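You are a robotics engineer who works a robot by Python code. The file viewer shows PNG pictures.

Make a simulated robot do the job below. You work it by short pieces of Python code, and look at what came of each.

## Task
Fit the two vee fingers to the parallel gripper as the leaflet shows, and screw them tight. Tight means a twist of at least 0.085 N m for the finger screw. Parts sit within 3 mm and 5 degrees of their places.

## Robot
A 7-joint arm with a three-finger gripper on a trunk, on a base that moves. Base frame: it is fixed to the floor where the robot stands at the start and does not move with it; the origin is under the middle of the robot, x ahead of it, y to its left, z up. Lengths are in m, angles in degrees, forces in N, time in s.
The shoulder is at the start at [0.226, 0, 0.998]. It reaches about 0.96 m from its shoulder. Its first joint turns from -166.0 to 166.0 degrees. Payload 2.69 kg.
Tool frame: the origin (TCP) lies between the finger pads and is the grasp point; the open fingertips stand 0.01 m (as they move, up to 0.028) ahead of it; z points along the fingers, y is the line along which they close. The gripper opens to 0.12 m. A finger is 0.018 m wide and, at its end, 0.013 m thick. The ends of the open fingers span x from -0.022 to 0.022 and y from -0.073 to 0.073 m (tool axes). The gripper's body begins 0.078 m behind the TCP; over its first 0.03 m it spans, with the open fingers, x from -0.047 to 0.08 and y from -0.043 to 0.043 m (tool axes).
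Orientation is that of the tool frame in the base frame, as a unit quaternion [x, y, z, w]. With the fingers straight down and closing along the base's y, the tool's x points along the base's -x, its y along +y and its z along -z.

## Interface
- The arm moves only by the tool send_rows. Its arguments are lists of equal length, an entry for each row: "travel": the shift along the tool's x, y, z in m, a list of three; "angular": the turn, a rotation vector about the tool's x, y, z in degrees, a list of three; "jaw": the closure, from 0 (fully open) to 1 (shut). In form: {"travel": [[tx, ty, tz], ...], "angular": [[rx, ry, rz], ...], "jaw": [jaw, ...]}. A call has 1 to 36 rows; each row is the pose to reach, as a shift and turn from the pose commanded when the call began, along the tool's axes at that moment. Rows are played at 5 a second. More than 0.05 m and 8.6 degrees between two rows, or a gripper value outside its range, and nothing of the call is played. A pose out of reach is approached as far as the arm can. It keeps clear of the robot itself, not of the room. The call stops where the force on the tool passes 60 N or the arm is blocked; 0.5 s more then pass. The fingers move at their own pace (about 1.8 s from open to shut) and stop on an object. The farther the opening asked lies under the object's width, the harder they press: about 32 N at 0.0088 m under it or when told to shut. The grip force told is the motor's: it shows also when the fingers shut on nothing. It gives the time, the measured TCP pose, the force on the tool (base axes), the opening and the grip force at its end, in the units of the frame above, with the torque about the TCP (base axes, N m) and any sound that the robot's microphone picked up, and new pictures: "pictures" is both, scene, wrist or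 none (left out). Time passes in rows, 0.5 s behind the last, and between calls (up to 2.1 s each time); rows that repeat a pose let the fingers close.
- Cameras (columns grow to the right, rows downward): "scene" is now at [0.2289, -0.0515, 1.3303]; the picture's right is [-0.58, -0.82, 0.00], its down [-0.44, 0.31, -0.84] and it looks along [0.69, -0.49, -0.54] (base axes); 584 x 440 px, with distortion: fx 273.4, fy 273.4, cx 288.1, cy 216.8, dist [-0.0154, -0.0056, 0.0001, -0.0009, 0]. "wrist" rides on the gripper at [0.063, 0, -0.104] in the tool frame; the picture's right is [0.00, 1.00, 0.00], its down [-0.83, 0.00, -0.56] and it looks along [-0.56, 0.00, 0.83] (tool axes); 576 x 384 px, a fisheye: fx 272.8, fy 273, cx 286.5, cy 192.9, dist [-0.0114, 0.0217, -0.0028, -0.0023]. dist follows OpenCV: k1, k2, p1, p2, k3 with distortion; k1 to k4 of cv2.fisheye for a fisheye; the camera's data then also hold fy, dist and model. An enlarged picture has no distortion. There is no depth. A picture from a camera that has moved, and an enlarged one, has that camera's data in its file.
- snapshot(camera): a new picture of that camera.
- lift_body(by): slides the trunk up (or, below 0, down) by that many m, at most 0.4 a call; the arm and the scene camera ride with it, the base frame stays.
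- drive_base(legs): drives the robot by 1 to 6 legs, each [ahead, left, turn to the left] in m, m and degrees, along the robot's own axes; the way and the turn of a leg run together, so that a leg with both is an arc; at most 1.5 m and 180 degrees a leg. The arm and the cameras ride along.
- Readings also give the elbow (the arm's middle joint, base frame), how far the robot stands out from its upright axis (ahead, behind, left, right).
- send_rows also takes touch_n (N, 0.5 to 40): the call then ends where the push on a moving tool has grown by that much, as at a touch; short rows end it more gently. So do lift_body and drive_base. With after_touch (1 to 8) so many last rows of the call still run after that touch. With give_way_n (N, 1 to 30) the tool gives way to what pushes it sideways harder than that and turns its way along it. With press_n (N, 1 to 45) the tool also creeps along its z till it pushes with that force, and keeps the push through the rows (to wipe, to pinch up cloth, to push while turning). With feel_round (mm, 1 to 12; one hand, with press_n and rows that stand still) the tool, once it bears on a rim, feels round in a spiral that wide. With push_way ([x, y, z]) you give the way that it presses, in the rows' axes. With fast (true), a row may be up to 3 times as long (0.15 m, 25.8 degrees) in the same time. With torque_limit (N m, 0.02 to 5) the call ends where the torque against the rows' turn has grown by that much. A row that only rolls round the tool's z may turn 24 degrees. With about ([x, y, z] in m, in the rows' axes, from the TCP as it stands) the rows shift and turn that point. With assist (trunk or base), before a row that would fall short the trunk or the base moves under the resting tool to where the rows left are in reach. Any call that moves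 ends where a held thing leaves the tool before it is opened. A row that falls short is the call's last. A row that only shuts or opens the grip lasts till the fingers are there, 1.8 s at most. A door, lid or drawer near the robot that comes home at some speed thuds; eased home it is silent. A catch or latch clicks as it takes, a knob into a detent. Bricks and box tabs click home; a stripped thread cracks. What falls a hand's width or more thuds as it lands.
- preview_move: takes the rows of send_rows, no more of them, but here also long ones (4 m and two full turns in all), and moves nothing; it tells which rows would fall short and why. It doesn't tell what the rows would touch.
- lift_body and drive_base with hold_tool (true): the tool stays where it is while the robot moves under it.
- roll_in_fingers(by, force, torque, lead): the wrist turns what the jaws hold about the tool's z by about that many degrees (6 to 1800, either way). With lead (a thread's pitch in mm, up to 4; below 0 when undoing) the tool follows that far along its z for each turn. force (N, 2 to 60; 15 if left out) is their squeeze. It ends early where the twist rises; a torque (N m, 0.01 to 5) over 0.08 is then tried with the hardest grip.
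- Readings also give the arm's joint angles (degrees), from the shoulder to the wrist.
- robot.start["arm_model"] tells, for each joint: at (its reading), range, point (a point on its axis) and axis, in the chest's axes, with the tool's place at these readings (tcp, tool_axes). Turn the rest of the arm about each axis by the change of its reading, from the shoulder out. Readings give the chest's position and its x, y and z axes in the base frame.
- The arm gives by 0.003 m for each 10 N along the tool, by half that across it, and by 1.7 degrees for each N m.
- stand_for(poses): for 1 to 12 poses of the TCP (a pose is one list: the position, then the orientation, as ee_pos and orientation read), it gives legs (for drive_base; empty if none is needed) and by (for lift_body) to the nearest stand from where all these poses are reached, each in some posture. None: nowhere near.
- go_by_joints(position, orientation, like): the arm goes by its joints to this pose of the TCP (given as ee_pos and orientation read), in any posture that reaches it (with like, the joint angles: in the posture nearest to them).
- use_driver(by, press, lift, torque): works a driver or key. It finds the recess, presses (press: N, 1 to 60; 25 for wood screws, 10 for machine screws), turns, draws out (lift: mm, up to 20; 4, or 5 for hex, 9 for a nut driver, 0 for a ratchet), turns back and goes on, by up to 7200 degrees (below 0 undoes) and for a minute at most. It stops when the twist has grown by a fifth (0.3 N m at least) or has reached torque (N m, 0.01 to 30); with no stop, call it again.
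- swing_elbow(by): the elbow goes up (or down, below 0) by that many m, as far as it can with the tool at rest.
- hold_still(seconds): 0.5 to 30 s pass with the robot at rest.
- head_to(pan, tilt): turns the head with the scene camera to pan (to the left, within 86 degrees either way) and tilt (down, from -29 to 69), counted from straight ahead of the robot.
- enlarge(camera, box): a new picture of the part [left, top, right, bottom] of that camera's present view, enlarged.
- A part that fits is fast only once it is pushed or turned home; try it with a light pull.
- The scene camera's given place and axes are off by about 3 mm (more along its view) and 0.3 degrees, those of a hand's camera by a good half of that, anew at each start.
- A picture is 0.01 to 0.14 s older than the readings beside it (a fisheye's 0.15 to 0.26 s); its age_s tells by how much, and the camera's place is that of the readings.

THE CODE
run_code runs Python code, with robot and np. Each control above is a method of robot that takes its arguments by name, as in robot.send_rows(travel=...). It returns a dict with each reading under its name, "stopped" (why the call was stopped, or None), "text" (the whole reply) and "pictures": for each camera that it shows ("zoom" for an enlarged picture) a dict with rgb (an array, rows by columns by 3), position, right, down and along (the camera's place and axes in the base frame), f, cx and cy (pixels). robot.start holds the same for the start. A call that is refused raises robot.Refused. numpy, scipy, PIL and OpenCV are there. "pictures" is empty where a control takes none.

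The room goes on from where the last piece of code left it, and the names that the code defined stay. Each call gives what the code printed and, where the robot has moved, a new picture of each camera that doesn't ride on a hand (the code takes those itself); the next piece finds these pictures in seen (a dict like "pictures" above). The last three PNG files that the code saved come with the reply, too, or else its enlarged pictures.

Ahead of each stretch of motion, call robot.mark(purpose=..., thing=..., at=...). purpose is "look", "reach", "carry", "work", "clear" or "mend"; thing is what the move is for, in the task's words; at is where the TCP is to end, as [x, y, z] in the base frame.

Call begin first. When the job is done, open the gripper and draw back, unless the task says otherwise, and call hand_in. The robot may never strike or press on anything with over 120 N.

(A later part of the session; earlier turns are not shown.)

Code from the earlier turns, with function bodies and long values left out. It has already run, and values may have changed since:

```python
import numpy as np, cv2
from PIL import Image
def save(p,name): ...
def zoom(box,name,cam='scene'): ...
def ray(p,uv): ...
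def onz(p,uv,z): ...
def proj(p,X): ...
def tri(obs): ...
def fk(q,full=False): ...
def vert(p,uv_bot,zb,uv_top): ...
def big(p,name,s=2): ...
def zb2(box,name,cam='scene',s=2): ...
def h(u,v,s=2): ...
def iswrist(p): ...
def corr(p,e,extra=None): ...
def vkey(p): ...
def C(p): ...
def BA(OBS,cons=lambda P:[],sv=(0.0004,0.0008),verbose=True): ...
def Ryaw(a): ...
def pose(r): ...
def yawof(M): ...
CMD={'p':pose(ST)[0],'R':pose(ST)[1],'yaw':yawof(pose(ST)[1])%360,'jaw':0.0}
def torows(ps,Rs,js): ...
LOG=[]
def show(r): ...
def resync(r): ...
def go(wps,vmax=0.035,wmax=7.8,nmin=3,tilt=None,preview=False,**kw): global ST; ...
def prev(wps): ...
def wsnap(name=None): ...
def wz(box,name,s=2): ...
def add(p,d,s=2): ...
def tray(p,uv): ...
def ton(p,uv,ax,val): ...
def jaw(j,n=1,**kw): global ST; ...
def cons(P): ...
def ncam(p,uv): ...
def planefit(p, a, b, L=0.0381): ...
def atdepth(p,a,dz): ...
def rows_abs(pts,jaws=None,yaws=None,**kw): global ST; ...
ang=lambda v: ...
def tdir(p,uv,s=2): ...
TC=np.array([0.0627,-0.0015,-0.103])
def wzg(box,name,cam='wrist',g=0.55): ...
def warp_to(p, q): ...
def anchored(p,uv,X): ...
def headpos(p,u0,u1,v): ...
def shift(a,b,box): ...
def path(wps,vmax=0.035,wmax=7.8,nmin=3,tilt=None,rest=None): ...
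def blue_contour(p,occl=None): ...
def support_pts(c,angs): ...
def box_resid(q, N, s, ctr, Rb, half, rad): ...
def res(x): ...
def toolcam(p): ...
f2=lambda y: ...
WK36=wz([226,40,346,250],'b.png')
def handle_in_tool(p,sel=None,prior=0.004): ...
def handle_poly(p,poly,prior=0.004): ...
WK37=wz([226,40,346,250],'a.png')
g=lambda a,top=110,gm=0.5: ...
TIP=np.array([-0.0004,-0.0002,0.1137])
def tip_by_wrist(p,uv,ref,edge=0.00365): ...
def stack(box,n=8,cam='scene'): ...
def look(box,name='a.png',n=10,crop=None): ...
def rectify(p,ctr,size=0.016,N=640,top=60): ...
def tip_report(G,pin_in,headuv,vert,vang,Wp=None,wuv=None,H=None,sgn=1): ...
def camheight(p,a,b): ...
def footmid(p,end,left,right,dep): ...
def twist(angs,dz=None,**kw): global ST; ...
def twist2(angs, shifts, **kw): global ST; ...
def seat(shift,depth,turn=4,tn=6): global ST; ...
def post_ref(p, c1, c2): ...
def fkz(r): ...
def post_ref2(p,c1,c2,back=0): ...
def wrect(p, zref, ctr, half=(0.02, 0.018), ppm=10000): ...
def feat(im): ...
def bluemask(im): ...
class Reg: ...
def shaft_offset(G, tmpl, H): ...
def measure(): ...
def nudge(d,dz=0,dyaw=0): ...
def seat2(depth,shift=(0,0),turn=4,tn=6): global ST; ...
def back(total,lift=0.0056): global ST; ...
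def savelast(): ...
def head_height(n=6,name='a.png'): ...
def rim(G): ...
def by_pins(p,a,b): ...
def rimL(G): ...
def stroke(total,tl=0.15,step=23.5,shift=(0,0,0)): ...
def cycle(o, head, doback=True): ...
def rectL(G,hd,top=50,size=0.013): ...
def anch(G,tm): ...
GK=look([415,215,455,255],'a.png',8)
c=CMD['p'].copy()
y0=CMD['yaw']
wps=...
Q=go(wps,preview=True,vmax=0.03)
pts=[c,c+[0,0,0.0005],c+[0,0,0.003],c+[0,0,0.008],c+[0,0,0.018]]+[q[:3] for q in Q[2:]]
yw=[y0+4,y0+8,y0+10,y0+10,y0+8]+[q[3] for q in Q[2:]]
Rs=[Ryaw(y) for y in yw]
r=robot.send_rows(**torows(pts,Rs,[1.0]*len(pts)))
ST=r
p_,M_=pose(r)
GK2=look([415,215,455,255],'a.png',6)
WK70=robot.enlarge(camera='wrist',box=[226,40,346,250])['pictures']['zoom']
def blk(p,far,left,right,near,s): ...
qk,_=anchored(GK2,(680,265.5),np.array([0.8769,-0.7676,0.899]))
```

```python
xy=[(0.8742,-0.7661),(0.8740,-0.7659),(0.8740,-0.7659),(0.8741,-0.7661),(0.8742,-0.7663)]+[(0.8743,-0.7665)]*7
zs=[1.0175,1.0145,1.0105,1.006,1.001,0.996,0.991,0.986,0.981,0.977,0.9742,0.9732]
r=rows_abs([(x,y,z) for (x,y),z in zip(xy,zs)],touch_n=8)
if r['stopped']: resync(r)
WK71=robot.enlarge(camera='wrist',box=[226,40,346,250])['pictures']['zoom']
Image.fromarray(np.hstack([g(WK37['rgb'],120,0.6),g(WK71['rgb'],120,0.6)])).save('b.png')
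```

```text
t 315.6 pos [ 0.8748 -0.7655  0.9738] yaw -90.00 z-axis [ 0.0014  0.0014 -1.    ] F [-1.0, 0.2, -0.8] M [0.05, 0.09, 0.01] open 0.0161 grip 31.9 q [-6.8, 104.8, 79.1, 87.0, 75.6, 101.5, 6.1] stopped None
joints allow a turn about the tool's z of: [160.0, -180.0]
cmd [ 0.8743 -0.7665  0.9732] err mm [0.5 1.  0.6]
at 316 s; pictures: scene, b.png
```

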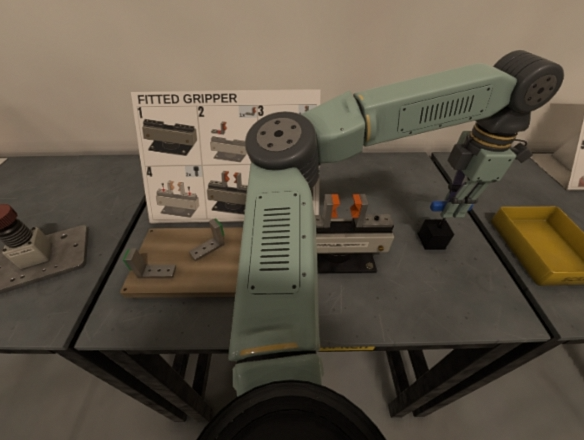

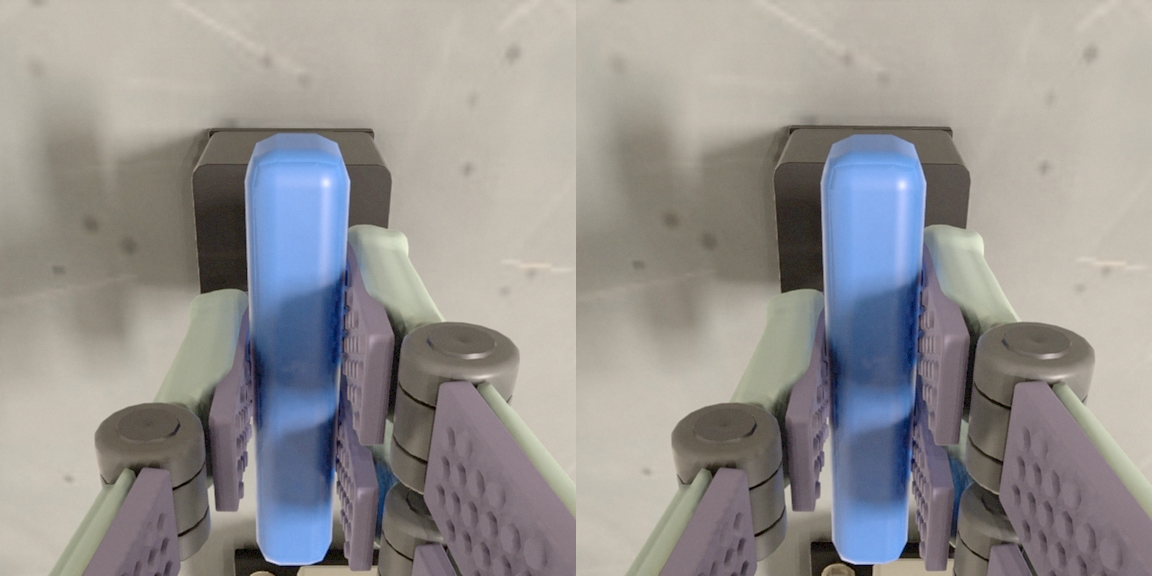

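```python
robot.mark(purpose='clear',thing='hex key',at=[0.79,-0.68,1.12])
c=CMD['p'].copy()
r=rows_abs([c+[0,0,-0.001],c+[0,0,-0.0012],c+[0,0,-0.0012],c+[0,0,-0.0012]],jaws=[1.0,0.85,0.72,0.6])
if r['opening']>0.03:
    wps=[((0.8743,-0.7665,1.02),269.8,0.4),((0.855,-0.745,1.075),269.8,0.15),((0.79,-0.68,1.12),269.8,0.0)]
    go(wps,preview=True,vmax=0.028)
    r=go(wps,vmax=0.028)
    GF=look([280,180,470,280],'a.png',4)
    WF=robot.snapshot(camera='wrist')['pictures']['wrist'];Image.fromarray(g(WF['rgb'],140,0.7)).resize((1152,768),Image.BICUBIC).save('b.png')
```

```text
t 316.9 pos [ 0.8757 -0.7664  0.9723] yaw -89.84 z-axis [ 0.0014  0.0014 -1.    ] F [-0.5, -0.2, -1.0] M [0.0, 0.01, -0.01] open 0.0476 grip 0.1 q [-6.8, 104.7, 79.2, 87.0, 75.7, 101.4, 6.0] stopped None
mean force: [-0.11, 0.06, 0.2]
joints allow a turn about the tool's z of: [160.0, -180.0]
cmd [ 0.8743 -0.7665  0.972 ] err mm [1.4 0.1 0.3]
12 rows
every row is in reach
t 319.4 pos [ 0.7935 -0.6815  1.1194] yaw -89.84 z-axis [-0.0014  0.0042 -1.    ] F [-0.6, 0.9, -0.2] M [-0.01, -0.01, -0.01] open 0.1181 grip 0.0 q [-18.6, 115.8, 61.9, 95.6, 59.1, 112.4, -0.8] stopped None
mean force: [-0.52, 0.15, 0.16]
joints allow a turn about the tool's z of: [170.0, -170.0]
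cmd [ 0.79 -0.68  1.12] err mm [ 3.5 -1.5 -0.6]
at 319 s; pictures: scene, a.png, b.png
```

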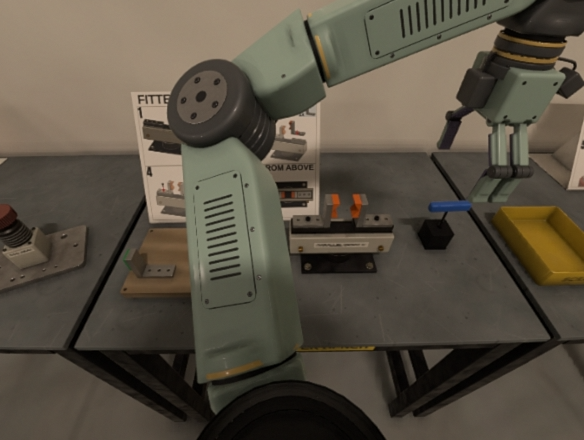

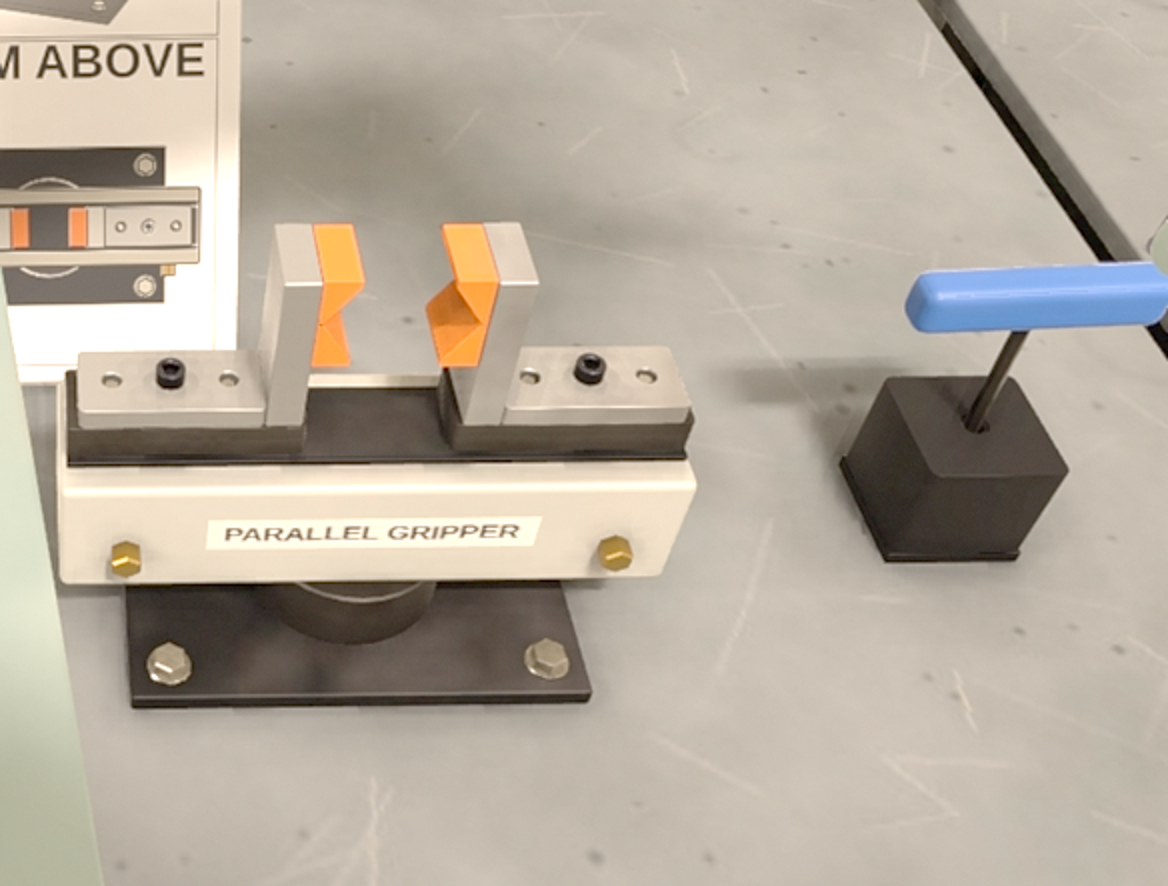

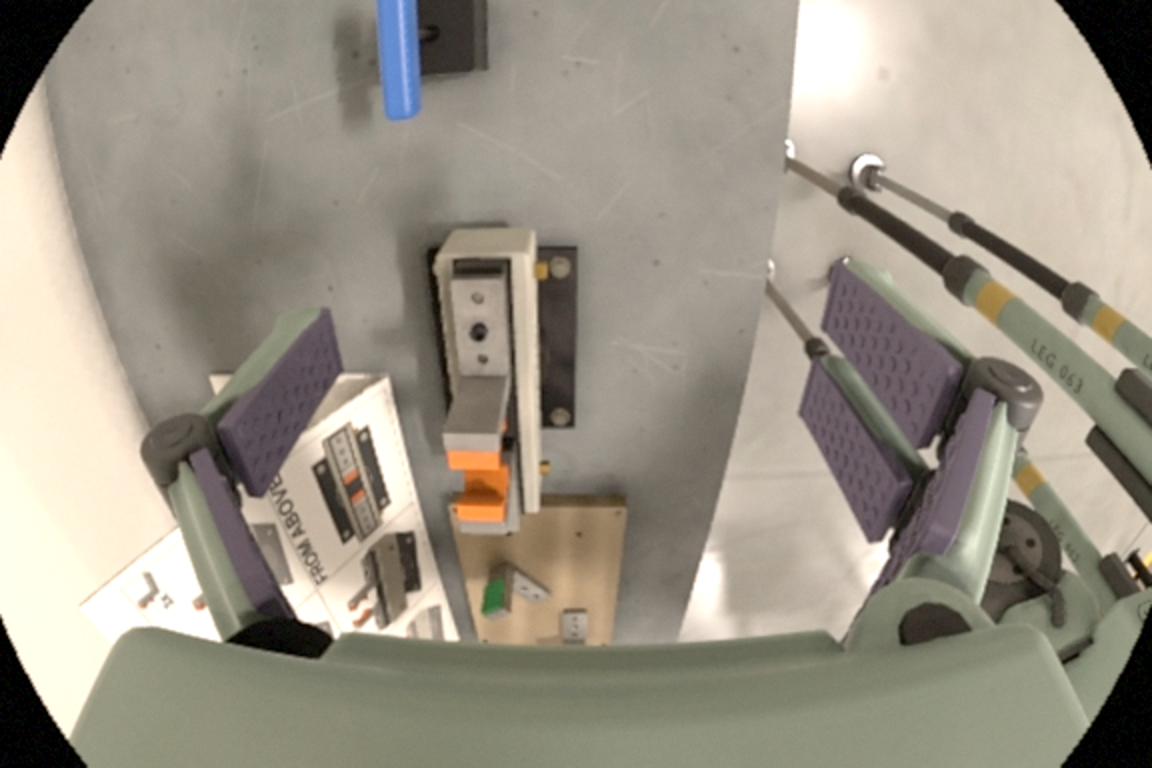

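```python
GE=look([288,190,398,235],'a.png',6)
print(ST['opening'],ST['ee_pos'])
```

```text
0.1181 [0.7935, -0.6815, 1.1194]
at 319 s; pictures: a.png
```

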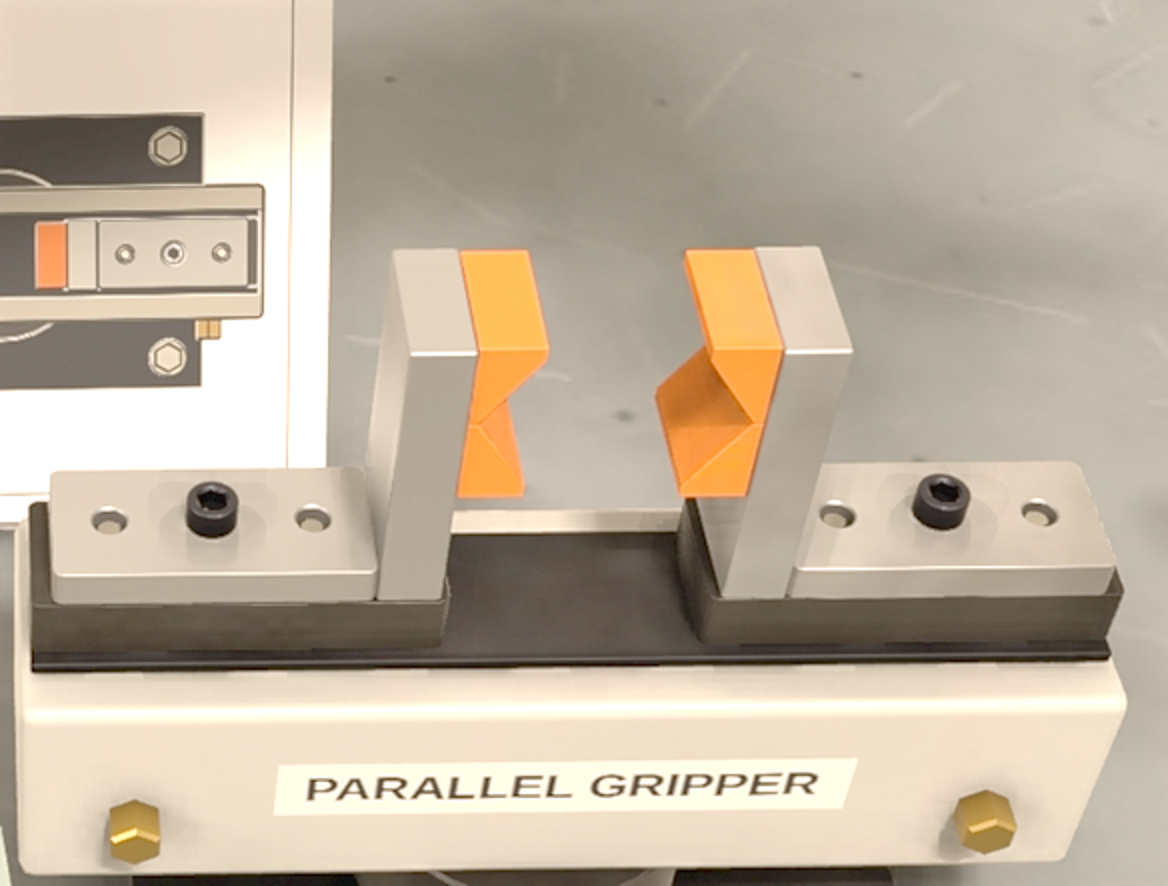

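Request:
hand_in()

```text
Handed in.
```

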